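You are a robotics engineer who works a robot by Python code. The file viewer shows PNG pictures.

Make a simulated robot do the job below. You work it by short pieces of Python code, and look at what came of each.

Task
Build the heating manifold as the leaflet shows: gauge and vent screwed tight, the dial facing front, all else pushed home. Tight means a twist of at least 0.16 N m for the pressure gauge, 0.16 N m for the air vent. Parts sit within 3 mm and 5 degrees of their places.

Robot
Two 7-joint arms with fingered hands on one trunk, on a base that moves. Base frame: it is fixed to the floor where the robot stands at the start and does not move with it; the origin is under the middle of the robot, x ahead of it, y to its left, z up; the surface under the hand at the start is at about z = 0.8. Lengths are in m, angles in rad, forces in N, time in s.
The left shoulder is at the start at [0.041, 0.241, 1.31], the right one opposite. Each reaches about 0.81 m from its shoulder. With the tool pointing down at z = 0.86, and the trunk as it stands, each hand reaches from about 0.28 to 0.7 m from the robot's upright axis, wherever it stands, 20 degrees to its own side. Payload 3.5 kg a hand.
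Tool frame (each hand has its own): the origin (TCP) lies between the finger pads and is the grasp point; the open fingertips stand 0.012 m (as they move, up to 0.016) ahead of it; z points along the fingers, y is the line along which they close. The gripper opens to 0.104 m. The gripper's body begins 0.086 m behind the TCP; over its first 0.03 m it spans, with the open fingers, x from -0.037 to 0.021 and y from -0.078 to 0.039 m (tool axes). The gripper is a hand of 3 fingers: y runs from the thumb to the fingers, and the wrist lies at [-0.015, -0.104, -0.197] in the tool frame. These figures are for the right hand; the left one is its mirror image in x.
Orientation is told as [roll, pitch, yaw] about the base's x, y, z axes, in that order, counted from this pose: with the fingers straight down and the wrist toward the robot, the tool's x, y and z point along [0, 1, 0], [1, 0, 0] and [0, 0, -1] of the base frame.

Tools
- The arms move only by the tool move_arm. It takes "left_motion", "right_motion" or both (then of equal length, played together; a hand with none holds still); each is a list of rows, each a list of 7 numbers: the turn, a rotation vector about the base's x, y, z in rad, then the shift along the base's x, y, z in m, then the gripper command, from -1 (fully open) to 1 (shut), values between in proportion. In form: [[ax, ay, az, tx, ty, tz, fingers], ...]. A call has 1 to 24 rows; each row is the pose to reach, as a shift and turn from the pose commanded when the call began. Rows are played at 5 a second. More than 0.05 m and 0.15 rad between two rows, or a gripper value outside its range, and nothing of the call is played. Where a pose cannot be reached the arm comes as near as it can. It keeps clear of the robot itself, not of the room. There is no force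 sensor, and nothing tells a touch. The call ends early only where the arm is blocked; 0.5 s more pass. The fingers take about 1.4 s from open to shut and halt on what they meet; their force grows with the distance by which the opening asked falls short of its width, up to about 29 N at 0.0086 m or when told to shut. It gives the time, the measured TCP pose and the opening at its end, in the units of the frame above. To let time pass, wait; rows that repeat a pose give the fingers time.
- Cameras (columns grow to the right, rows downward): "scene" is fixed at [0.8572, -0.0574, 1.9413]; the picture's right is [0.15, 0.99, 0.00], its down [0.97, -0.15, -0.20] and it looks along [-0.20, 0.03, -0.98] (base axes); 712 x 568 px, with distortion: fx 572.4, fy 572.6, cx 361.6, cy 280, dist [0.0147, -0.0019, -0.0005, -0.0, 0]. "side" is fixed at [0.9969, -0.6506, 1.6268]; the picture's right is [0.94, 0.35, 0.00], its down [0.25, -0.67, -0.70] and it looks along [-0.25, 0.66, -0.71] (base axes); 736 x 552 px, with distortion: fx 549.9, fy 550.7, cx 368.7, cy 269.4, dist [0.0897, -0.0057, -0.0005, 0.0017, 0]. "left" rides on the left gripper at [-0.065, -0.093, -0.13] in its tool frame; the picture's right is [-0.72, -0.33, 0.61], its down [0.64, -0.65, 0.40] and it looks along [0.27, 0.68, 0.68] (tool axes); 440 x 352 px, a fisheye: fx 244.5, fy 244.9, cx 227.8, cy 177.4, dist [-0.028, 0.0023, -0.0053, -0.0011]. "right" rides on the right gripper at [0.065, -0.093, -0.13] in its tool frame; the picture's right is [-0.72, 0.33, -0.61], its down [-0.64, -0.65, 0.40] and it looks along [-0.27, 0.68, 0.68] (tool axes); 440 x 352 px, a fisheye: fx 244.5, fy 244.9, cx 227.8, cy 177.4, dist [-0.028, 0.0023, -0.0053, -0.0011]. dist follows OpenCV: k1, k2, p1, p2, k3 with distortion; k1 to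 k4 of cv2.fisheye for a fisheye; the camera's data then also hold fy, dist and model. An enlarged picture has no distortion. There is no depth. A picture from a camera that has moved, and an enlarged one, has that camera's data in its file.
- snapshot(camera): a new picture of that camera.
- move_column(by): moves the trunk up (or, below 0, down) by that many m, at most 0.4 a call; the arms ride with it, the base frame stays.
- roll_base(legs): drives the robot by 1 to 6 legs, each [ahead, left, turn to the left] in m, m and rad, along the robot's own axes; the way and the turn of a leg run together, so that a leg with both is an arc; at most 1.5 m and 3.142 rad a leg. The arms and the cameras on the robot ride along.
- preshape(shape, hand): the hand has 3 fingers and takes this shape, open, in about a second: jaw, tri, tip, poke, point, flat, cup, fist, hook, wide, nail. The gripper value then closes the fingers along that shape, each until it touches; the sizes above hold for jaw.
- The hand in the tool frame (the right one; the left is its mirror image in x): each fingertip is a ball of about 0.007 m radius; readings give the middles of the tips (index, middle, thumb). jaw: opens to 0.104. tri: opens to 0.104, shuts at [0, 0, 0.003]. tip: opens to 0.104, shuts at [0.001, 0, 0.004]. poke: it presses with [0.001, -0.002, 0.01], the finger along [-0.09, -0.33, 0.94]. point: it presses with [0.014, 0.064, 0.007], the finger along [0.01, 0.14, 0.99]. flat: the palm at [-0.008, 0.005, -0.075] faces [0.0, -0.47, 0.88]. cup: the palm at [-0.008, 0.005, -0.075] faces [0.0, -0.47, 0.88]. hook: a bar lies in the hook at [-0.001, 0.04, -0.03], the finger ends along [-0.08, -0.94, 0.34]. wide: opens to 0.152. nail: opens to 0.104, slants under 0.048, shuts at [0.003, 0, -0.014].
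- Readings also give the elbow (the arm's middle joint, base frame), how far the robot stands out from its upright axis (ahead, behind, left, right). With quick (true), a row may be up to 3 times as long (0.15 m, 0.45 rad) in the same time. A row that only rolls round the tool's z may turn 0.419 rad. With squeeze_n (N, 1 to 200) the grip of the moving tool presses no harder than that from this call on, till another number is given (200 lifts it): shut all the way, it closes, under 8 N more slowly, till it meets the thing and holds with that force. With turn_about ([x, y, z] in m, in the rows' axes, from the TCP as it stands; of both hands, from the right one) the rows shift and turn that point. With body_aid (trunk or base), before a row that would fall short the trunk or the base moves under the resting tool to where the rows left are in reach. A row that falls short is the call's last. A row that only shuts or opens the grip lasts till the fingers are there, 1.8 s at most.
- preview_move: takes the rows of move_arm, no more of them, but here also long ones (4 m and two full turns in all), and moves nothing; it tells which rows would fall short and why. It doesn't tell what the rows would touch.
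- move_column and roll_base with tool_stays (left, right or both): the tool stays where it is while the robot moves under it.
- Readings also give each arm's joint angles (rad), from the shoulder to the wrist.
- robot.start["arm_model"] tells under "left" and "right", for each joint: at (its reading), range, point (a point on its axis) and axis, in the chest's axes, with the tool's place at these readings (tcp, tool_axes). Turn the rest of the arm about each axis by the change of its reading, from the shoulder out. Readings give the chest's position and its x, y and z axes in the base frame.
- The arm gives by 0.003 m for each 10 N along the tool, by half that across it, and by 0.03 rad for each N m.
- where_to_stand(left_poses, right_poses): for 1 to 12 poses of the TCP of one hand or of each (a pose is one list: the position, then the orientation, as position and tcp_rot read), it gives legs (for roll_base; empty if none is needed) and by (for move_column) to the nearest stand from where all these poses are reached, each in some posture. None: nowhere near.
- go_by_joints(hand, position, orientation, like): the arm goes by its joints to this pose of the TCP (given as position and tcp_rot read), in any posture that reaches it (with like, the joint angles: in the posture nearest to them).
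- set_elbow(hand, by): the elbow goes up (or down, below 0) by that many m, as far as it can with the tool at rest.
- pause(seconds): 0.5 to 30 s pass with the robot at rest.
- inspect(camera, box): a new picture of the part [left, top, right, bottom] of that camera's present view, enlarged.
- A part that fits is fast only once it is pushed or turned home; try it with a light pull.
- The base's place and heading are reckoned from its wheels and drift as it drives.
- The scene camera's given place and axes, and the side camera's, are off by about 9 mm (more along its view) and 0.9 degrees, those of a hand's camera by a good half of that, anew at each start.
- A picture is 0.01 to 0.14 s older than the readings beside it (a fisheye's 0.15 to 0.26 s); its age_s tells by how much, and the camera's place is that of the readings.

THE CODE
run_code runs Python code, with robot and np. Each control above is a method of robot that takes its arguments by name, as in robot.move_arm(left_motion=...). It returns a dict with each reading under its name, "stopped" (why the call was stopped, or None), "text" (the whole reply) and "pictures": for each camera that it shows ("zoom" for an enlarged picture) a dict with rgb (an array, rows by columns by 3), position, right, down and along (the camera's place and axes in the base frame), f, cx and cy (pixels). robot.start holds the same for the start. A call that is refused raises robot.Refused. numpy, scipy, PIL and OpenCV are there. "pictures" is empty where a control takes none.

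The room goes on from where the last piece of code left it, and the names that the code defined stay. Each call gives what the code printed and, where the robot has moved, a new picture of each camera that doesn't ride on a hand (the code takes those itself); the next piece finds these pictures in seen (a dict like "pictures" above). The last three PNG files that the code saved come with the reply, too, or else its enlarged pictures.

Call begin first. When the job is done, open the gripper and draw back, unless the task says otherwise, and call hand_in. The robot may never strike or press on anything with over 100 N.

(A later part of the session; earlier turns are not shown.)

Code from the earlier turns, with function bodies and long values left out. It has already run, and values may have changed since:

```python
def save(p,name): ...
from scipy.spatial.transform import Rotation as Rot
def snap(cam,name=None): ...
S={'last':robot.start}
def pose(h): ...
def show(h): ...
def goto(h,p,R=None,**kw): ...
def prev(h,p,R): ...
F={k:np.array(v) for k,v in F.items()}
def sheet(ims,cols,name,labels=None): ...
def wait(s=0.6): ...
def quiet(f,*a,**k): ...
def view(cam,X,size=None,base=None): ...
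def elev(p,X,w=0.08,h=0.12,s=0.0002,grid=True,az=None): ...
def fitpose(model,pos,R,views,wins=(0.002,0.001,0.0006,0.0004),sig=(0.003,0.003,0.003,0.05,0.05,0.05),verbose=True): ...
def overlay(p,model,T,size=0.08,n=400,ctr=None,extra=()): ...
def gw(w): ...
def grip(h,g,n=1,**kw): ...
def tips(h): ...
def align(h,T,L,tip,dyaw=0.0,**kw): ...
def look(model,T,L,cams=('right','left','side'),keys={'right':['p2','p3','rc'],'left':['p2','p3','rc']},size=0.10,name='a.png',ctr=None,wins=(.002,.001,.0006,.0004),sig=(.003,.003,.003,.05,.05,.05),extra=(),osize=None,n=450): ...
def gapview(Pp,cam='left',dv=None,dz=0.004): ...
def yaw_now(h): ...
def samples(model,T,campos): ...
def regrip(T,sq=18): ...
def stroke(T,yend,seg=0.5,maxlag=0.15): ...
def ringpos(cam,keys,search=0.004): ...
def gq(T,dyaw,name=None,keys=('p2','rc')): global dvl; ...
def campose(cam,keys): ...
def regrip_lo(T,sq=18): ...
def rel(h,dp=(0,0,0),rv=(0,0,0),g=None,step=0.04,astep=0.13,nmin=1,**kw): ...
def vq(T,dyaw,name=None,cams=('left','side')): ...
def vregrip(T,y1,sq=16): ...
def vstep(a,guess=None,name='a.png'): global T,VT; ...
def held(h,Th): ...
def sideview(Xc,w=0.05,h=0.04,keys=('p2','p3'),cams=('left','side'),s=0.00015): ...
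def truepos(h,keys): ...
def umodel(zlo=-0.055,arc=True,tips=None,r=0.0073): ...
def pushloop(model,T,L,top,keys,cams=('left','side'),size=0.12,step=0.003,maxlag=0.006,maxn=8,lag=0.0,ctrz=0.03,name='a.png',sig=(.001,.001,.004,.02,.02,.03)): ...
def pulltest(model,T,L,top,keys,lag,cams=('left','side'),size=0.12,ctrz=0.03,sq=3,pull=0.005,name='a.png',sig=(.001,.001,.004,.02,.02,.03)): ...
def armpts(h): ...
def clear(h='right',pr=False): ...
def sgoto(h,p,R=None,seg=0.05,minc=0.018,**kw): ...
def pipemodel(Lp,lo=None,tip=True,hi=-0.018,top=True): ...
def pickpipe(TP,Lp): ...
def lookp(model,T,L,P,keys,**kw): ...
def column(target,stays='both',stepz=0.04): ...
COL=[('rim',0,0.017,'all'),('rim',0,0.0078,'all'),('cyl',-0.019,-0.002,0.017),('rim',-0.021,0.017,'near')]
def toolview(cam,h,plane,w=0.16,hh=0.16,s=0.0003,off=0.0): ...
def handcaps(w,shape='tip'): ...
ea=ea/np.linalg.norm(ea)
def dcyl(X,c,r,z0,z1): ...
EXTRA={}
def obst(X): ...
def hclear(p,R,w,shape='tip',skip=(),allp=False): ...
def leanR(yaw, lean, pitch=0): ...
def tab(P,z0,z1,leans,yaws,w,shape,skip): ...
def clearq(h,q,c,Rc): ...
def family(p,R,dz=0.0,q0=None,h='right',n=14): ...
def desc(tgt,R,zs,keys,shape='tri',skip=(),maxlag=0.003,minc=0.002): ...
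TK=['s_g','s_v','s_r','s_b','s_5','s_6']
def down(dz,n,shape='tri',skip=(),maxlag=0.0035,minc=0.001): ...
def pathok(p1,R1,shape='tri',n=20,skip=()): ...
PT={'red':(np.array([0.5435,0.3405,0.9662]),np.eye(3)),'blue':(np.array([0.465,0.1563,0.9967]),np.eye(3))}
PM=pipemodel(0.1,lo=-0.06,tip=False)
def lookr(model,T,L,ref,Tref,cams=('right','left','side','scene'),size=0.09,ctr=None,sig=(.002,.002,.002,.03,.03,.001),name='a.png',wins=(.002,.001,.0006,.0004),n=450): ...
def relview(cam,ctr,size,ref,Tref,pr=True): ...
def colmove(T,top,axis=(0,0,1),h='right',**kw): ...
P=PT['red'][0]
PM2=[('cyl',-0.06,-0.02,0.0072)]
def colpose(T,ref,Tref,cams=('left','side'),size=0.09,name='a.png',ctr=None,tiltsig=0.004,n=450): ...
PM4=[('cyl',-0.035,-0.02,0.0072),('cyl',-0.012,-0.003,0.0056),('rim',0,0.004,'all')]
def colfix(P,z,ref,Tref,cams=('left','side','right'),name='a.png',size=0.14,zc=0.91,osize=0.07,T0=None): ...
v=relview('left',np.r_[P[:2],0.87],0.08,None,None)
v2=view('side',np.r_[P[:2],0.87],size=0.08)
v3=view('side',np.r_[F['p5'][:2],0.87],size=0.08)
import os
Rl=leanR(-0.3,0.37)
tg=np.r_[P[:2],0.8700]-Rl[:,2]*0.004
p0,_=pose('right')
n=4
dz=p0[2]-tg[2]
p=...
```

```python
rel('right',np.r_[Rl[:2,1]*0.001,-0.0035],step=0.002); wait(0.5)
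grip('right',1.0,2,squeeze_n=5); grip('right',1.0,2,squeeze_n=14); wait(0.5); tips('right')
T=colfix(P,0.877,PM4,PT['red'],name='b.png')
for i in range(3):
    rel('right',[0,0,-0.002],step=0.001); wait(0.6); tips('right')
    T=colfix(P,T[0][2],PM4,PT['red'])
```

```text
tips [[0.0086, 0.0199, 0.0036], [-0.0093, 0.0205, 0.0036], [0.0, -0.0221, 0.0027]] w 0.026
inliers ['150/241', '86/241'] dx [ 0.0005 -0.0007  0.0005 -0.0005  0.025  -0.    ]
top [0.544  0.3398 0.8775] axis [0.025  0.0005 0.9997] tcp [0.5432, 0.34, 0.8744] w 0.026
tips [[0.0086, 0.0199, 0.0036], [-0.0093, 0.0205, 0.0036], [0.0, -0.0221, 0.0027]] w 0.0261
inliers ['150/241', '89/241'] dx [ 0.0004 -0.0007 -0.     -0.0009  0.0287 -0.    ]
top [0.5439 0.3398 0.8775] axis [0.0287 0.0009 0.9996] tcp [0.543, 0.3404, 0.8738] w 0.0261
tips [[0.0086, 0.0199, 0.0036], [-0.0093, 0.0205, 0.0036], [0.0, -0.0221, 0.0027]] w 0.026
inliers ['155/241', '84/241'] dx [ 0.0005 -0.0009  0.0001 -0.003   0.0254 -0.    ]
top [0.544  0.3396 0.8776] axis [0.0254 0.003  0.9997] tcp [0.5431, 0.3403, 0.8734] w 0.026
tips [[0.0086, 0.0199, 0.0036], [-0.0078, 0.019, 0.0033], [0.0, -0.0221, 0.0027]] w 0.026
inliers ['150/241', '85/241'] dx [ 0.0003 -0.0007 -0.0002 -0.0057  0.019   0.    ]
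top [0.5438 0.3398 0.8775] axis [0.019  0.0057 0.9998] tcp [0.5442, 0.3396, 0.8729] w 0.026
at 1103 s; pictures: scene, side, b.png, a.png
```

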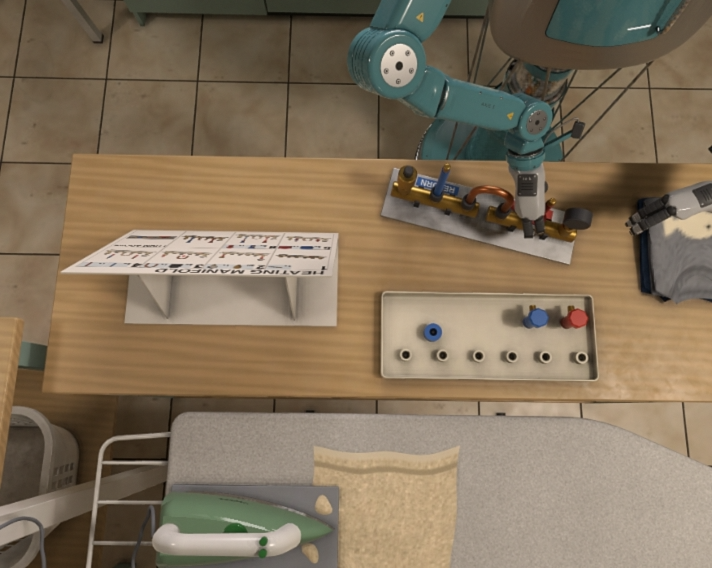

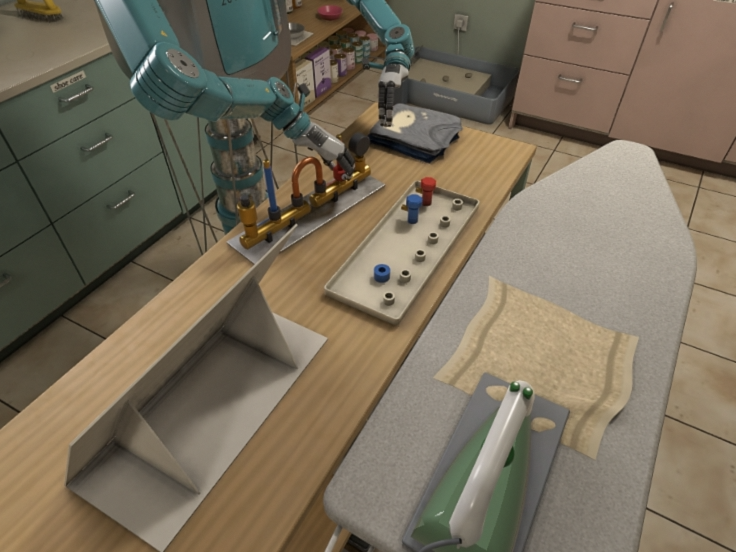

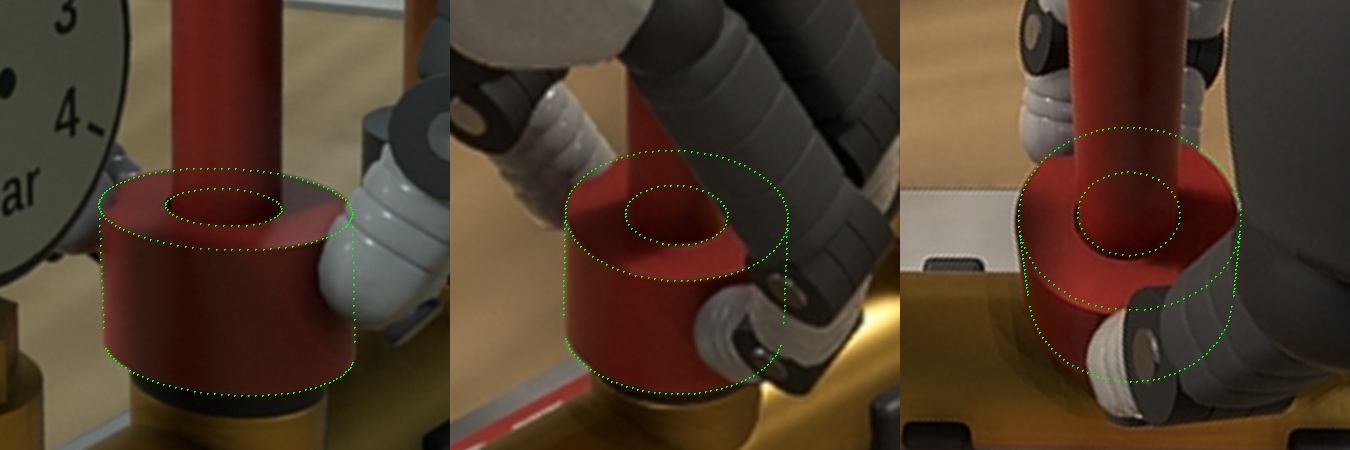

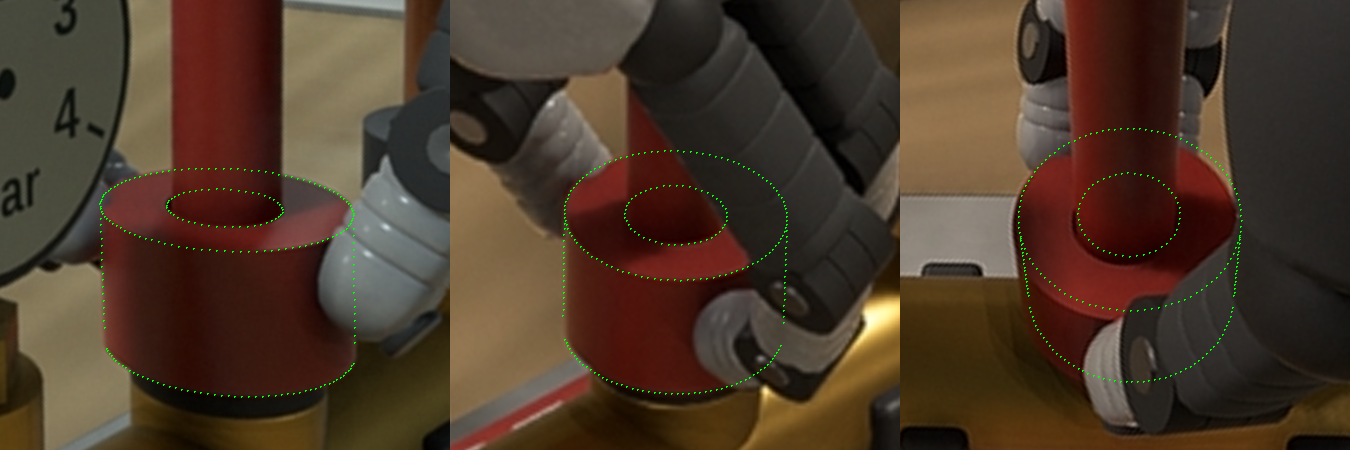

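```python
rel('right',[0,0,0.0045],step=0.002); grip('right',1.0,2,squeeze_n=3); wait(0.5); tips('right')
T=colfix(P,0.877,PM4,PT['red'],name='b.png')
rel('right',[0,0,0.005],step=0.001); wait(0.6); tips('right')
T=colfix(P,0.879,PM4,PT['red'])
```

```text
tips [[0.0088, 0.021, 0.0034], [-0.0086, 0.0213, 0.0036], [0.0013, -0.0226, 0.0035]] w 0.0265
inliers ['159/241', '89/241'] dx [ 0.0004 -0.0008  0.0006 -0.002   0.0182  0.    ]
top [0.5439 0.3397 0.8776] axis [0.0182 0.002  0.9998] tcp [0.5435, 0.3382, 0.8734] w 0.0265
tips [[0.0088, 0.021, 0.0034], [-0.0093, 0.0209, 0.0053], [-0.0005, -0.0236, 0.002]] w 0.0261
inliers ['153/241', '89/241'] dx [ 0.     -0.0006 -0.0015 -0.0031  0.0014  0.    ]
top [0.5435 0.3399 0.8775] axis [0.0014 0.0031 1.    ] tcp [0.5433, 0.3392, 0.8755] w 0.0261
at 1107 s; pictures: scene, side, b.png, a.png
```

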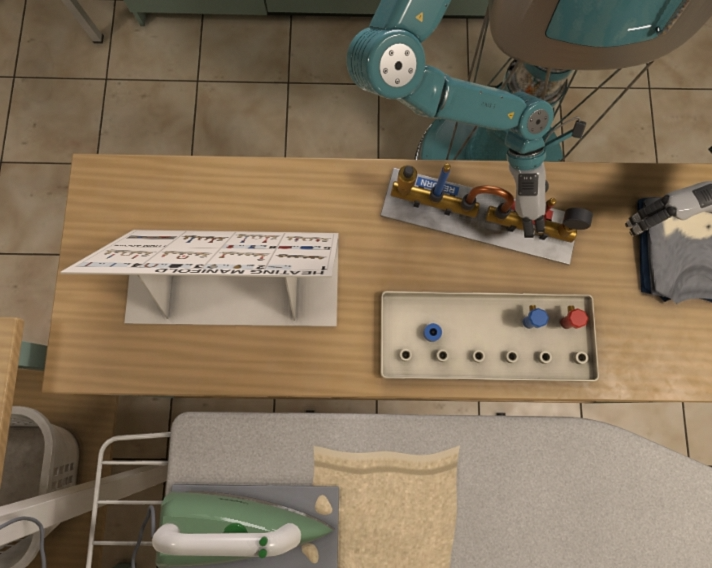

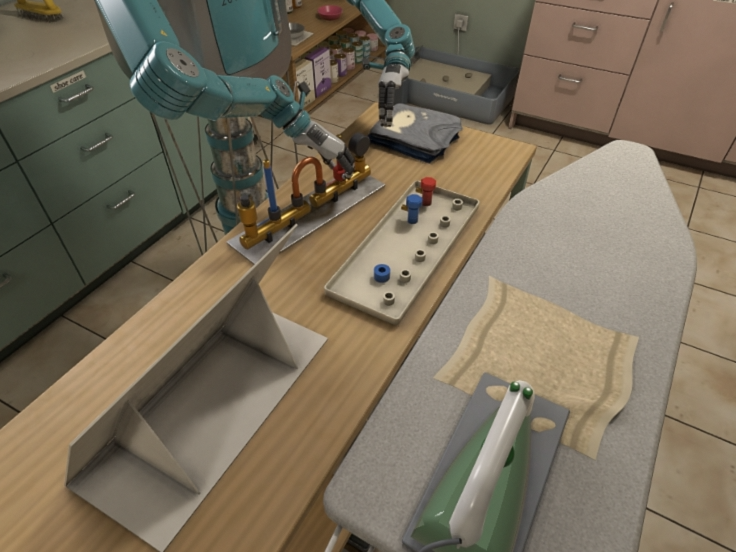

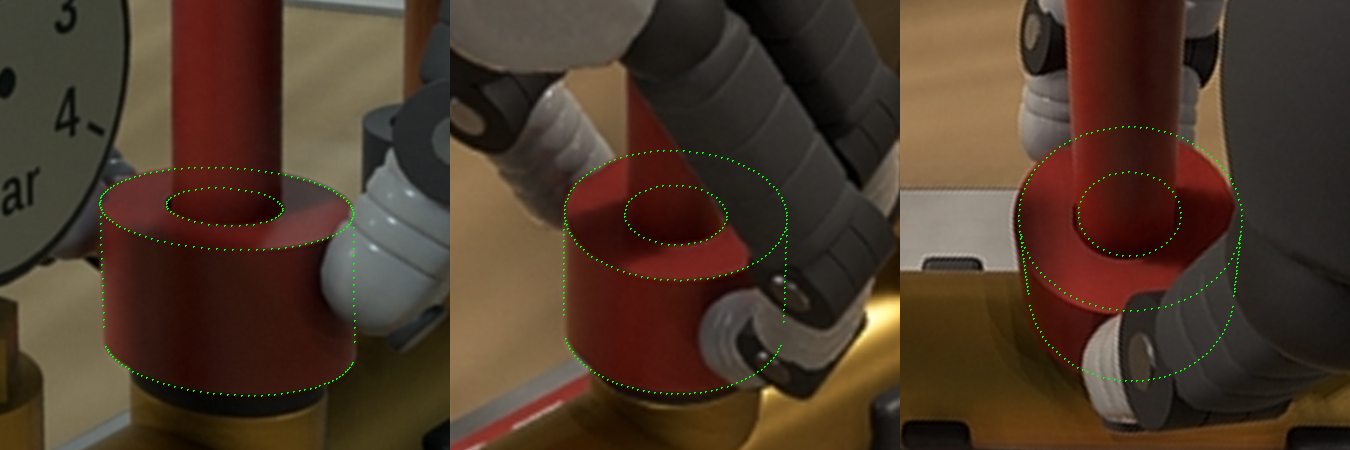

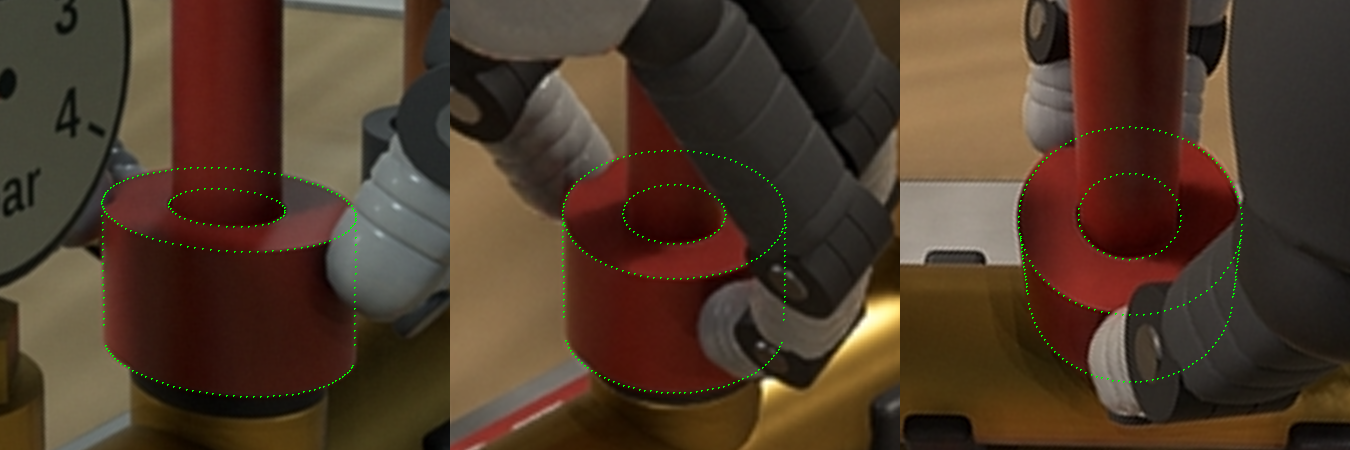

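```python
rel('right',[0,0,-0.003],step=0.002)
grip('right',gw(0.038),3); wait(0.6); tips('right')
rel('right',[0,0,0.03],step=0.006); wait(0.5)
T=colfix(P,0.877,PM4,PT['red'])
p,R=pose('right'); print(pathok(np.r_[p[:2],1.02],R))
rel('right',[0,0,1.02-p[2]],step=0.012); wait(0.5); show('right'); clear('right',True)
T=colfix(P,0.877,PM4,PT['red'],cams=('left','side','scene'))
EXTRA['rcol']=(F['p2'],0.017,0.855,0.878)
P5=PT['blue'][0]
print('blue'); tab(F['p5'],0.868,1.015,[0.3,0.33,0.37,0.42,0.5],np.r_[np.arange(-0.45,0.3,0.15),np.arange(1.05,1.9,0.15)],0.036,'tri',('floor','wall'))
print('blue vertical'); tab(F['p5'],0.93,1.015,[0.0],np.r_[np.arange(-0.45,0.3,0.15),np.arange(1.05,1.9,0.15)],0.036,'tri',('floor','wall'))
del EXTRA['bc']
print('pick'); tab(F['bc'],0.8175,0.9,[0,0.37],np.arange(-0.6,1.9,0.2),0.038,'tri',('floor',))
```

```text
tips [[0.0095, 0.0257, 0.0041], [-0.0087, 0.0263, 0.0034], [-0.0004, -0.0262, 0.0027]] w 0.0363
inliers ['180/241', '128/241'] dx [ 0.0001 -0.0003  0.0003  0.0002 -0.0047  0.    ]
top [0.5436 0.3402 0.8773] axis [-0.0047 -0.0002  1.    ] tcp [0.5427, 0.3402, 0.904] w 0.0363
(0.0113, 'mid0', 'red')
right t 1114.7 pos [0.544, 0.3408, 1.0207] rot [0.365, 0.001, -0.3] w 0.0363 j [1.541, 0.677, -1.927, 2.309, 0.476, -1.264, 2.175] stop None
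clearance 0.124 hand-red elbow [0.3814 0.0235 1.2779] wrist [0.419  0.2896 1.1995]
inliers ['171/241', '152/241', '158/241'] dx [ 0.0002 -0.0004  0.0005  0.0019 -0.0021 -0.    ]
top [0.5437 0.3401 0.8775] axis [-0.0021 -0.0019  1.    ] tcp [0.544, 0.3408, 1.0207] w 0.0363
blue
 0.30  -0blp  -0blp  -0blp  -0blp  -0blp  -0blp  -0blp  -0blp  -0blp  -0blp  -0blp
 0.33  -2vep   1vep   2vep   2blp   0vet   1vet   2blp   2blp   2blp   2U m   0U m
 0.37  -4vep  -2vep  -1vep   2vet  -3vet   1vet   5bom   4bom   4bom   1U m  -1U m
 0.42  -7vep  -5vep  -4vep  -2vet  -7vet   2vet   5bom   4bom   4bom   1U m  -2U m
 0.50 -12vep -11vep  -9vep  -9vet -13vet   3vet   4bom   3bom   3bom   0U m  -3U m
yaw    -0.45  -0.30  -0.15  -0.00   0.15   1.05   1.20   1.35   1.50   1.65   1.80
blue vertical
 0.00  11blt  11blt  11blt  11blt  11blt   7vet   7vet   8vet  10vet  11blt  11blt
yaw    -0.45  -0.30  -0.15  -0.00   0.15   1.05   1.20   1.35   1.50   1.65   1.80
pick
 0.00   9s_i   3s_i  -1s_i  -2s_i   0s_i  -2s_m  -2s_m   1s_m   7s_m  13s_m  19s_m  24s_m  21s_t
 0.37  10s_i   6s_i   2s_i   0s_i   1s_i  -3s_m  -5s_m  -6lew  -5lew   1lew  12lew  20s_t  17s_t
yaw    -0.60  -0.40  -0.20   0.00   0.20   0.40   0.60   0.80   1.00   1.20   1.40   1.60   1.80
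at 1115 s; pictures: scene, side, a.png
```

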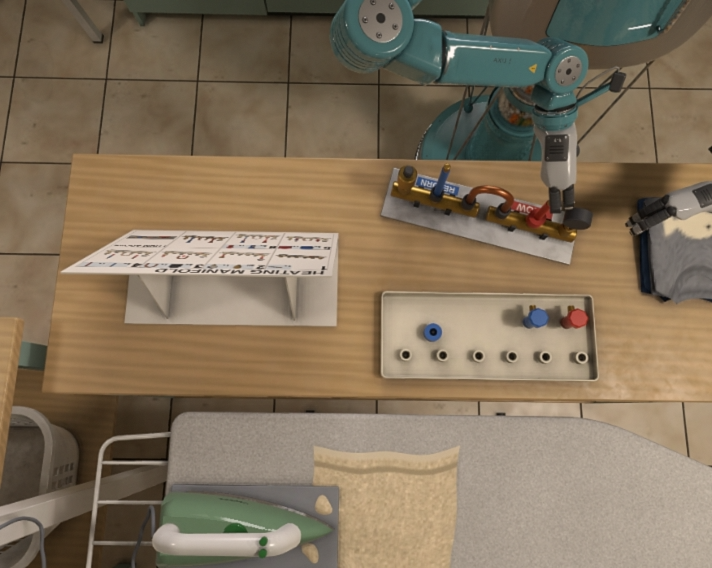

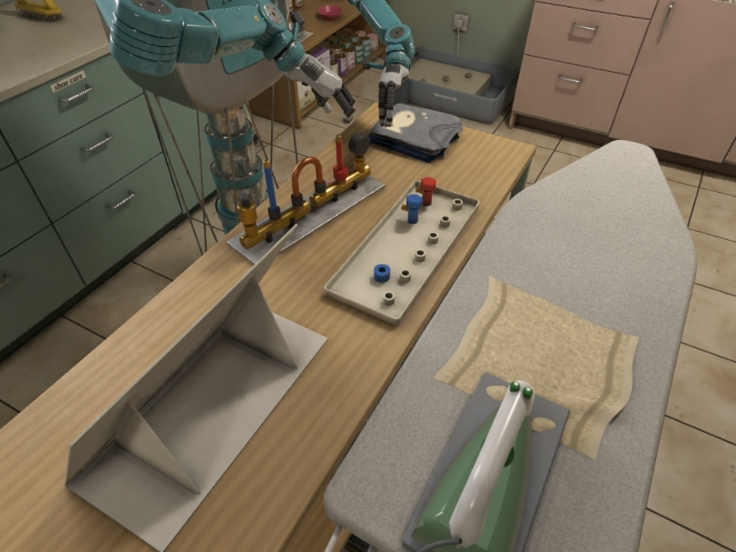

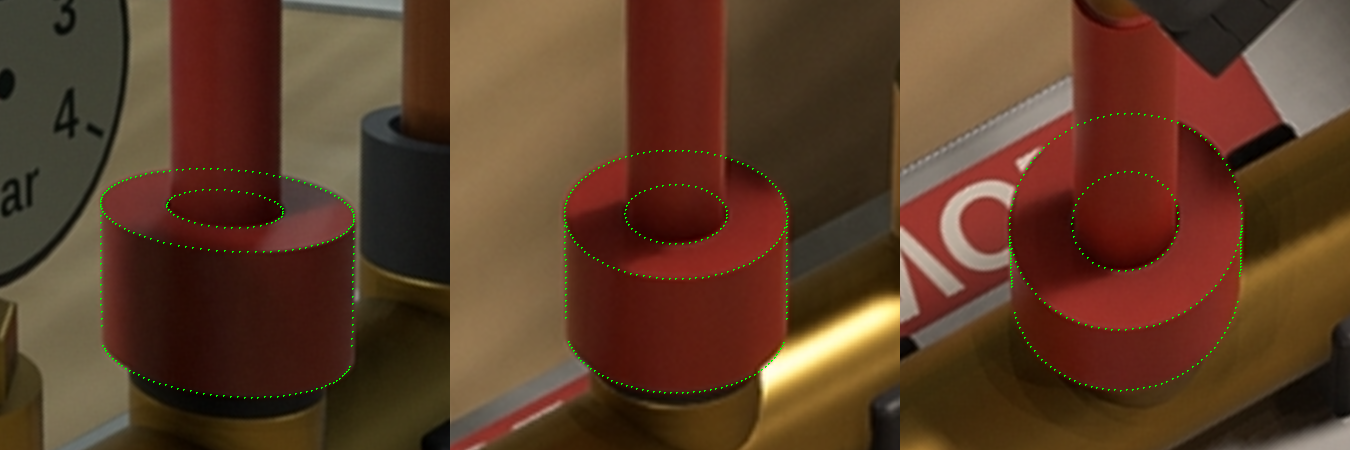

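```python
X=np.r_[F['p6'][:2],0.905]
sheet([elev(view('side',X,size=0.11),X,w=0.06,h=0.1,s=0.00016),elev(view('left',X,size=0.11),X,w=0.06,h=0.1,s=0.00016)],2,'a.png')
X=F['bc']; v=view('side',X,size=0.05); save(dict(rgb=elev(v,X,w=0.05,h=0.05,s=0.0001)),'b.png')
```

```text
at 1115 s; pictures: a.png, b.png
```

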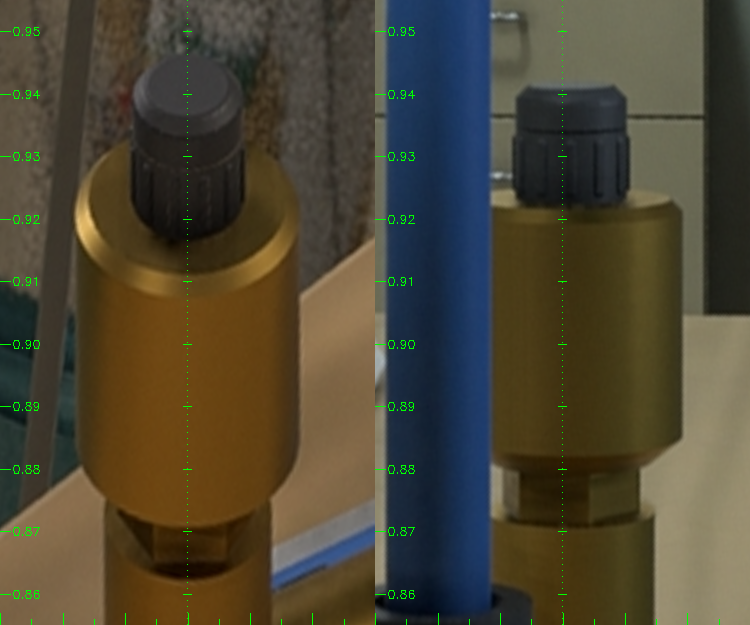

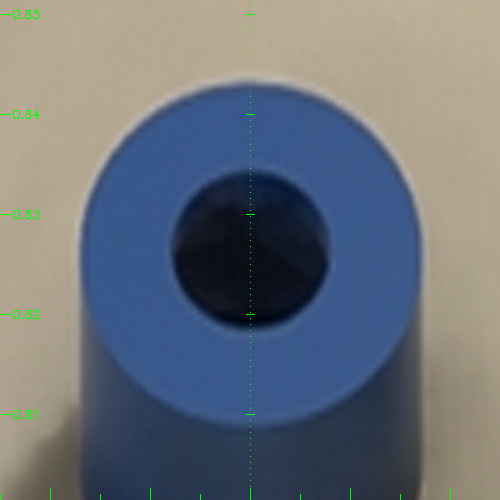

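```python
_obst0=obst
def obst(X):
    o=_obst0(X); o['vent']=np.minimum(dcyl(X,F['p6'],0.018,0.8,0.9235),dcyl(X,F['p6'],0.0097,0.8,0.9415)); return o
print('blue'); tab(F['p5'],0.868,1.015,[0.33,0.35,0.37,0.40],np.r_[np.arange(-0.6,0.2,0.1),1.2,1.35],0.036,'tri',('floor','wall'))
for yaw in (-0.6,):
    for dz in (-0.06,-0.03,0): family(F['bc']+[0,0,-0.005],leanR(yaw,0.40),dz,q0=[1.37,0.64,-1.95,1.3,0.67,-0.41,1.9])
for dz in (0,0.04,0.08):
    for z in (0.872,1.04): family(np.r_[F['p5'][:2],z],leanR(-0.15,0.35),dz)
```

```text
blue
 0.33   1vep   2vep   2blp   2blp   2blp   2blp   2blp   2blp   2blp   2blp
 0.35  -1vep   0vep   2vep   2vep   4vep   4vep   4blp   4blp   4vet   4bom
 0.37  -2vep  -1vep  -0vep   1vep   2vep   3vep   4vep   4vet   4vet   4bom
 0.40  -5vep  -4vep  -2vep  -2vep  -0vep   1vep   2vep   2vet   5vet   4bom
yaw    -0.60  -0.50  -0.40  -0.30  -0.20  -0.10  -0.00   0.10   1.20   1.35
 dz -0.06 near: 0.051 fore-blue e [0.376 0.035 1.162] q [ 1.32  0.64 -1.97  1.13  0.64 -0.43  1.9 ] | best 0.058 fore-blue e [0.411 0.064 1.207] q [ 1.56  0.48 -2.53  1.13  0.4  -0.28  2.6 ]
 dz -0.03 near: 0.049 fore-blue e [0.379 0.05  1.17 ] q [ 1.25  0.58 -1.96  1.01  0.61 -0.36  1.91] | best 0.057 fore-blue e [0.413 0.077 1.21 ] q [ 1.46  0.43 -2.53  1.01  0.29 -0.24  2.72]
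 dz 0.00 near: 0.047 fore-blue e [0.383 0.07  1.178] q [ 1.17  0.5  -1.96  0.85  0.6  -0.28  1.92] | best 0.054 fore-blue e [0.413 0.094 1.21 ] q [ 1.35  0.37 -2.53  0.85  0.18 -0.19  2.85]
 dz 0.00 near: 0.076 fore-vent e [ 0.224 -0.062  1.25 ] q [ 1.26  1.23 -2.18  2.06 -0.22 -0.52  2.14] | best 0.076 fore-vent e [ 0.258 -0.056  1.272] q [ 1.53  1.13 -2.53  2.06 -0.39 -0.56  2.43]
 dz 0.00 near: 0.199 fore-blue e [ 0.137 -0.074  1.298] q [ 1.8   1.58 -2.15  2.45  0.76 -0.72  1.3 ] | best 0.199 fore-blue e [ 0.137 -0.074  1.298] q [ 1.8   1.58 -2.15  2.45  0.76 -0.72  1.3 ]
 dz 0.04 near: 0.076 fore-vent e [ 0.238 -0.052  1.265] q [ 1.12  1.15 -2.12  1.93 -0.39 -0.5   2.3 ] | best 0.076 fore-vent e [ 0.162 -0.041  1.212] q [ 0.26  1.16 -1.07  1.93  0.1  -0.45  1.5 ]
 dz 0.04 near: 0.199 fore-blue e [ 0.155 -0.074  1.336] q [ 1.69  1.51 -2.21  2.39  0.52 -0.63  1.47] | best 0.199 fore-blue e [ 0.154 -0.074  1.334] q [ 1.59  1.52 -2.1   2.39  0.53 -0.63  1.46]
 dz 0.08 near: 0.076 fore-vent e [ 0.247 -0.039  1.278] q [ 0.98  1.06 -2.06  1.78 -0.53 -0.48  2.44] | best 0.076 fore-vent e [ 0.303 -0.025  1.303] q [ 1.29  0.91 -2.53  1.78 -0.68 -0.63  2.82]
 dz 0.08 near: 0.199 fore-blue e [ 0.178 -0.073  1.369] q [ 1.57  1.43 -2.24  2.31  0.27 -0.57  1.69] | best 0.199 fore-blue e [ 0.19  -0.073  1.382] q [ 1.83  1.38 -2.53  2.31  0.19 -0.55  1.81]
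at 1115 s; pictures: none, as the robot has not moved
```

```python
Rl=leanR(-0.6,0.39)
tg=np.r_[F['bc'][:2],0.8183]-Rl[:,2]*0.004
print(pathok([0.68,0.22,1.02],Rl))
sgoto('right',[0.68,0.22,1.02],Rl,seg=0.04)
column(1.27)
print(pathok(tg+[0,0,0.1],Rl))
sgoto('right',tg+[0,0,0.1],Rl,seg=0.03); clear('right',True)
sgoto('right',tg+[0,0,0.05],Rl,seg=0.02); clear('right',True)
down(0.027,3,maxlag=0.005); wait(0.5)
o=ringpos('right',['bc']+TK); p,R=truepos('right',['bc']+TK); print('true-target',p-tg,'read-target',pose('right')[0]-tg,Rot.from_matrix(R@Rl.T).as_rotvec()); tips('right')
snap('right','right.png')
```

```text
(0.0435, 'thumb0', 'red')
min clearance 0.124
chest [0.1856, 0.4677, 1.2717]
clearance 0.139 hand-U elbow [ 0.3671 -0.0013  1.2719] wrist [0.5422 0.2043 1.1982]
(0.0911, 'mid0', 's_g')
min clearance 0.100
clearance 0.100 hand-leaf elbow [ 0.3642 -0.0001  1.2265] wrist [0.5956 0.0921 1.0989]
min clearance 0.076
clearance 0.076 fore-blue elbow [0.3716 0.0152 1.1958] wrist [0.5946 0.096  1.0472]
[0.7314 0.1081 0.8636] err [-0.5 -0.9  0.1] (0.0369, 'index0', 's_v') arm 0.072
[0.732  0.1087 0.8544] err [ 0.1 -0.3 -0.1] (0.0293, 'index0', 's_v') arm 0.067
[0.7305 0.1094 0.8447] err [-1.4  0.4 -0.8] (0.0211, 'index0', 's_v') arm 0.061
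right bc [-2.2921  0.4381] 0.76
right s_g [4.1619 4.0169] 0.21
right s_v [-2.6462  0.1895] 1.0
right s_r [-2.5963 -0.4171] 1.0
right s_b [-2.5225 -0.9034] 1.0
right s_5 [-2.3404 -1.3403] 0.97
right fix ['bc', 's_v', 's_r', 's_b', 's_5'] [ 1.231   0.2029  1.2037 -1.2011 -1.5845  1.906 ] res 0.05126189947631287
true-target [0.0004 0.0017 0.024 ] read-target [-0.0011  0.0015  0.0226] [-0.0015 -0.0038 -0.0061]
tips [[0.0095, 0.0257, 0.0041], [-0.0087, 0.0263, 0.0034], [-0.0004, -0.0262, 0.0027]] w 0.0363
at 1130 s; pictures: scene, side, right.png
```

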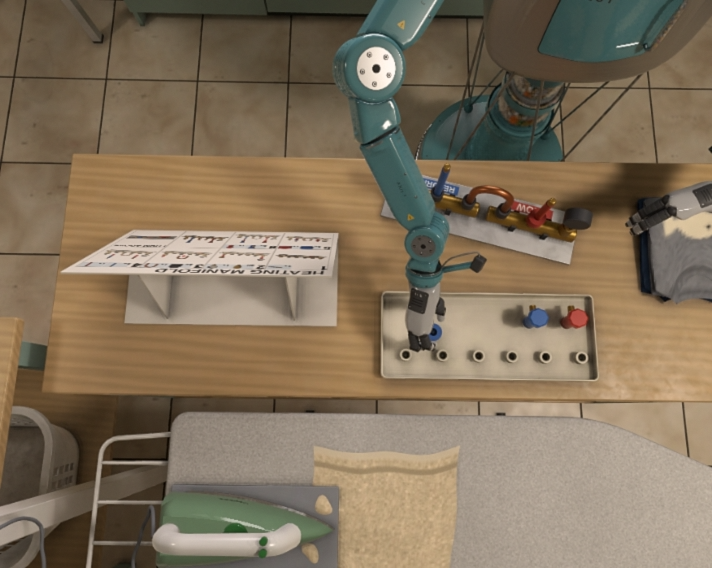

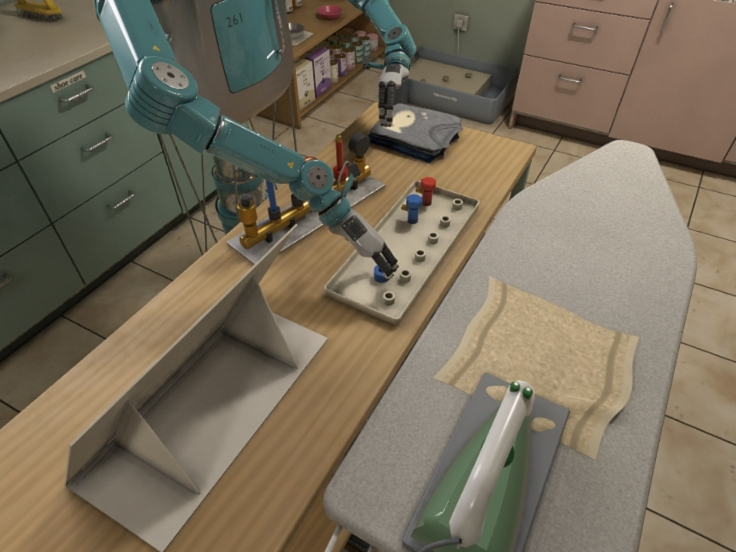

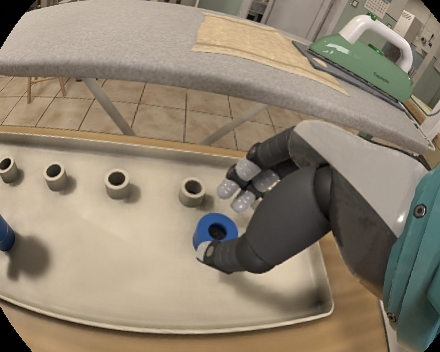

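```python
rel('right',[-0.0002,-0.0015,-0.007],step=0.004)
down(0.0163,3,minc=-0.001,maxlag=0.004); wait(0.5)
grip('right',1.0,2,squeeze_n=4); wait(0.5); tips('right')
grip('right',1.0,2,squeeze_n=7); wait(0.5); tips('right')
rel('right',[0,0,0.015],step=0.004); wait(0.6); tips('right')
T=look(COL,(F['bc']+[0,0,0.015],np.eye(3)),-0.021,cams=('right','side','scene'),keys={'right':TK},size=0.07,sig=(.003,.003,.003,.1,.1,.001))
p,R=quiet(truepos,'right',TK); Thc=[R.T@(T[0]-p),R.T@T[1]]; print('in hand',Thc[0],Thc[1][:,2])
```

```text
[0.7314 0.1064 0.8329] err [ 0.2 -2.4  0.2] (0.0129, 'index0', 's_v') arm 0.056
[0.7304 0.1071 0.8265] err [-0.8 -1.7 -0.7] (0.0081, 'mid0', 'floor') arm 0.053
[0.7311 0.1072 0.8222] err [-0.1 -1.6  0.4] (0.0017, 'mid0', 'floor') arm 0.050
tips [[0.0084, 0.0206, 0.0033], [-0.0086, 0.0204, 0.0044], [-0.0002, -0.0234, 0.0033]] w 0.029
tips [[0.0084, 0.0206, 0.0033], [-0.0086, 0.0204, 0.0044], [-0.0002, -0.022, 0.0023]] w 0.027
tips [[0.0084, 0.0206, 0.0033], [-0.0086, 0.0204, 0.0044], [-0.0002, -0.022, 0.0023]] w 0.027
right fix ['s_v', 's_r', 's_b'] [ 0.5736  0.6664 -0.188   0.963  -0.455  -0.023 ] res 0.03486533154199262
inliers ['166/241', '59/241', '126/241'] dx [ 0.0002  0.0002  0.0007  0.0418 -0.0164 -0.    ]
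org [0.7327 0.1094 0.8421] tip [0.733  0.1102 0.8212] axis [-0.0164 -0.0418  0.999 ] yaw -0.0003
in hand [ 0.0031 -0.0005 -0.0054] [ 0.3413  0.0123 -0.9399]
at 1138 s; pictures: scene, side, a.png
```

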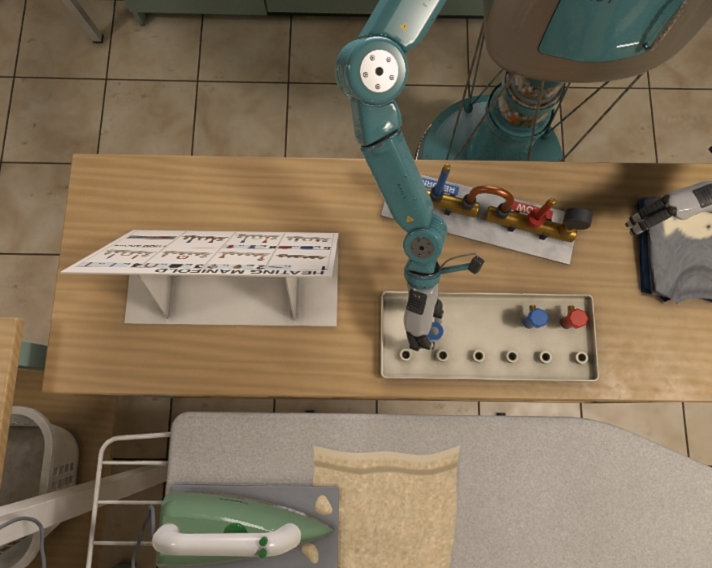

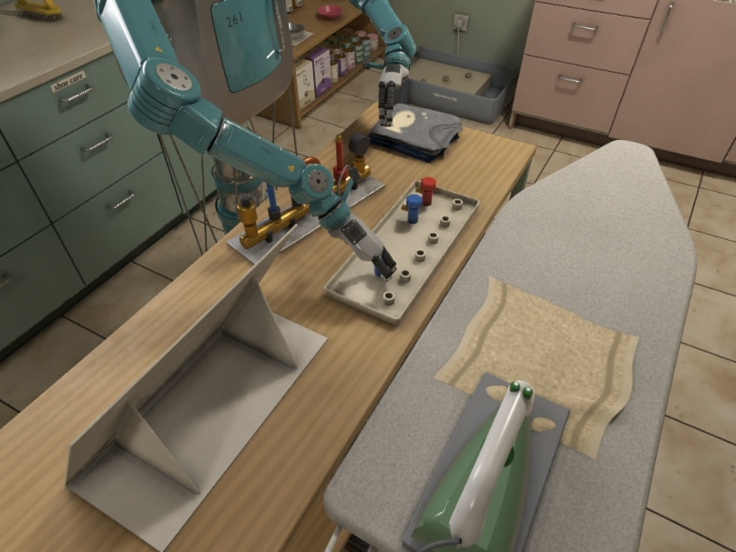

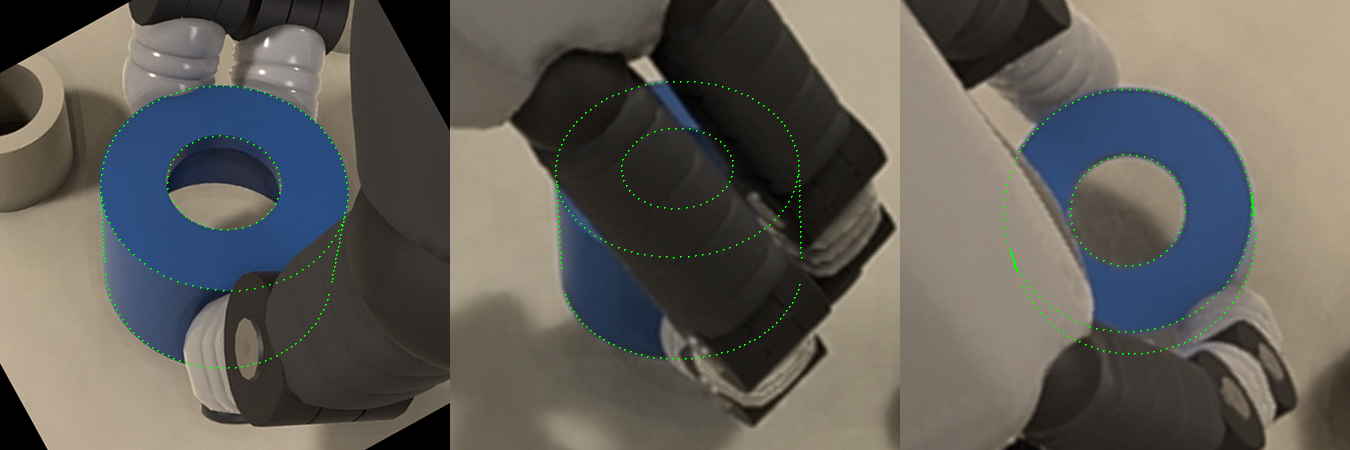

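```python
Rl=leanR(-0.1,0.35)
p,R=pose('right')
sgoto('right',np.r_[p[:2],0.95],R,seg=0.04)
print(pathok([0.66,0.16,1.05],Rl)); sgoto('right',[0.66,0.16,1.05],Rl,seg=0.04)
column(1.36)
P=PT['blue'][0]
tg=np.r_[P[:2],P[2]+0.038]-Rl@Thc[0]
print(pathok(tg+[0,0,0.02],Rl)); print(prev('right',tg+[0,0,0.02],Rl))
sgoto('right',tg+[0,0,0.02],Rl,seg=0.04); sgoto('right',tg,Rl); wait(0.6); show('right'); clear('right',True)
T=colpose(held('right',Thc),PM,PT['blue'],size=0.11)
```

```text
min clearance 0.079
(0.1124, 'mid2', 'leaf')
min clearance 0.107
chest [0.1695, 0.4702, 1.3605]
clearance 0.154 hand-leaf elbow [ 0.324  -0.0199  1.357 ] wrist [0.5485 0.0887 1.23  ]
(0.0407, 'mid0', 'blue')
every row is in reach
right fingertips at the last pose, as now bent (base frame): [[0.487, 0.163, 1.048], [0.484, 0.146, 1.042], [0.443, 0.159, 1.046]]
min clearance 0.115
min clearance 0.104
right t 1152.6 pos [0.4668, 0.1549, 1.0295] rot [0.355, 0.004, -0.103] w 0.0271 j [1.471, 1.464, -2.053, 2.293, 0.527, -0.541, 1.424] stop None
clearance 0.104 hand-blue elbow [ 0.1613 -0.0717  1.3383] wrist [0.3549 0.0833 1.2085]
in hand [ 0.0027 -0.0013 -0.005 ] [ 0.322  0.012 -0.947] | right-cam top [0.4657 0.1558 1.0351] axis [ 0.0132 -0.0288  0.9995]
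inliers ['60/140', '154/241'] dx [ 0.0003 -0.0001 -0.001   0.0075  0.0099  0.    ]
top [0.4667 0.1558 1.0347] axis [ 0.0231 -0.0363  0.9991] offset mm [ 1.73 -0.48 37.96] tcp [0.4668, 0.1549, 1.0295] [0.355, 0.004, -0.103] w 0.0271
at 1153 s; pictures: scene, side, a.png
```

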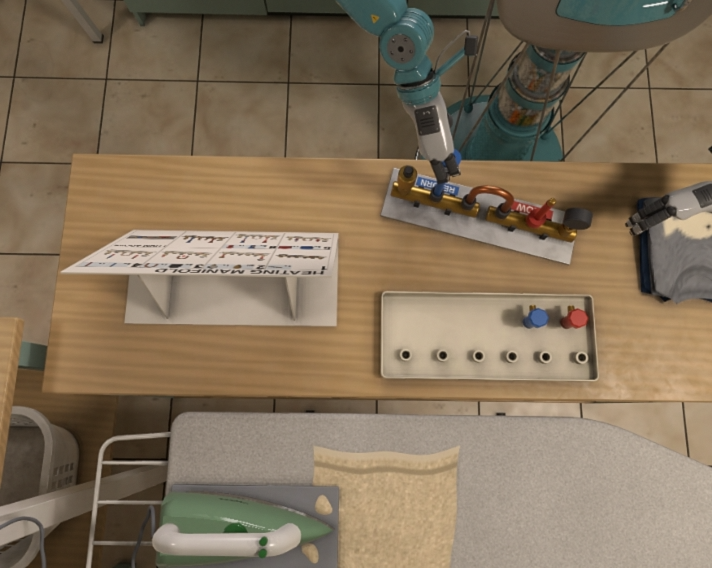

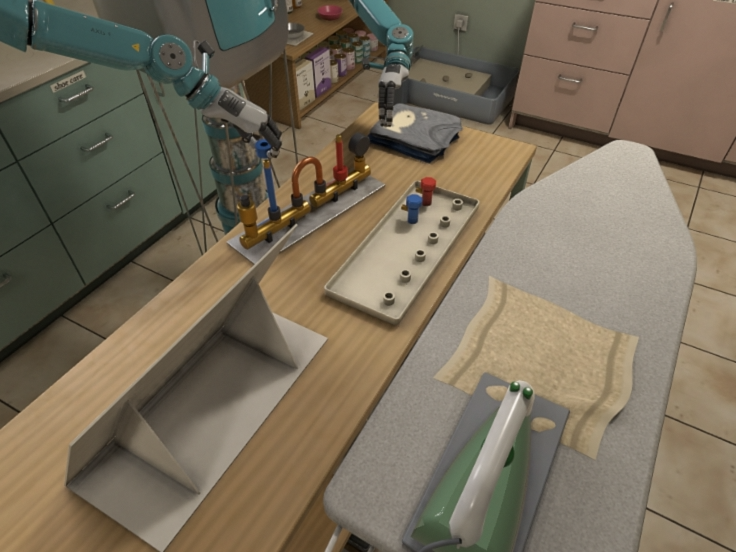

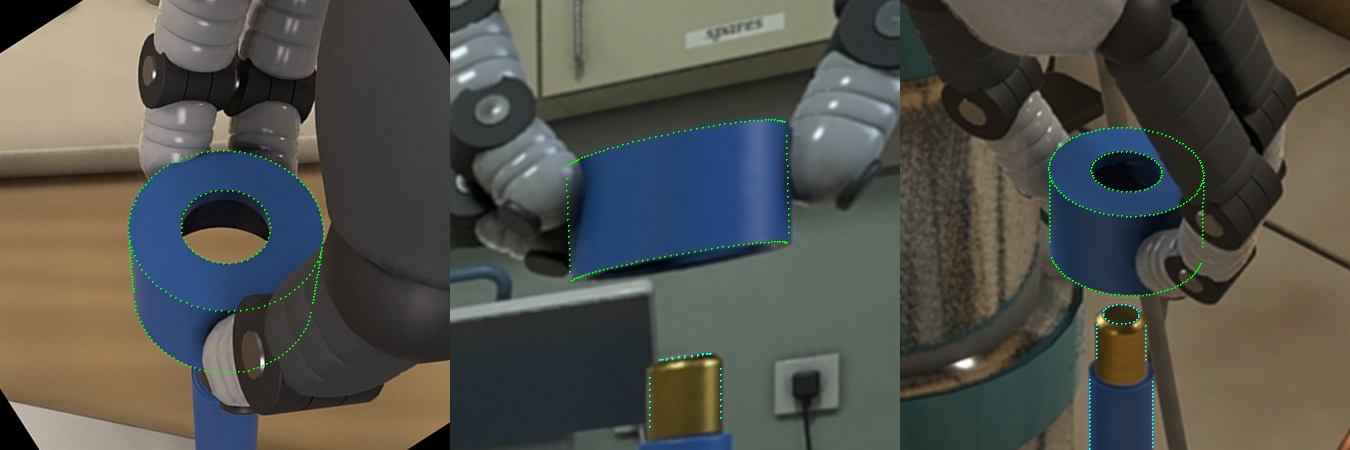

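```python
T=colmove(T,P+[0,0,0.024],T[1][:,2]); T=colpose(T,PM,PT['blue'],size=0.11,name='c.png')
T=colmove(T,P+[0,0,0.007],T[1][:,2]); T=colpose(T,PM2,PT['blue'],size=0.11,name='b.png')
if np.linalg.norm((T[0]-P)[:2])<0.0015:
    T=colmove(T,P+[0,0,-0.007],T[1][:,2],step=0.003)
    T=colpose(T,[('cyl',-0.07,-0.035,0.0072)],PT['blue'],size=0.11)
```

```text
in hand [ 0.0053 -0.0016 -0.0061] [ 0.322  0.015 -0.947] | right-cam top [0.4642 0.1574 1.0226] axis [ 0.0162 -0.0288  0.9995]
inliers ['53/140', '150/241'] dx [ 0.0001  0.0003 -0.0004  0.0131  0.0044  0.    ]
top [0.4651 0.1566 1.0203] axis [ 0.0205 -0.0419  0.9989] offset mm [ 0.1   0.29 23.6 ] tcp [0.4655, 0.1544, 1.015] [0.355, 0.004, -0.103] w 0.0271
in hand [ 0.0033  0.0001 -0.0045] [ 0.311  0.017 -0.95 ] | right-cam top [0.4642 0.1578 1.0049] axis [ 0.017  -0.0409  0.999 ]
inliers ['82/140', '149/241'] dx [-0.0003  0.0005 -0.0001  0.0075  0.0027  0.    ]
top [0.4647 0.1568 1.0036] axis [ 0.0197 -0.0484  0.9986] offset mm [-0.31  0.48  6.95] tcp [0.4639, 0.1563, 0.9995] [0.355, 0.004, -0.103] w 0.026
in hand [ 0.0065 -0.0011 -0.006 ] [ 0.308  0.022 -0.951] | right-cam top [0.4642 0.1569 0.9921] axis [ 0.0211 -0.0438  0.9988]
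inliers ['81/140', '134/241'] dx [ 0.0002 -0.0001  0.0002  0.0152 -0.004  -0.    ]
top [0.4652 0.1562 0.9899] axis [ 0.0172 -0.059   0.9981] offset mm [ 0.23 -0.13 -6.77] tcp [0.4649, 0.1527, 0.9842] [0.355, 0.004, -0.103] w 0.026
at 1158 s; pictures: scene, side, c.png, b.png, a.png
```

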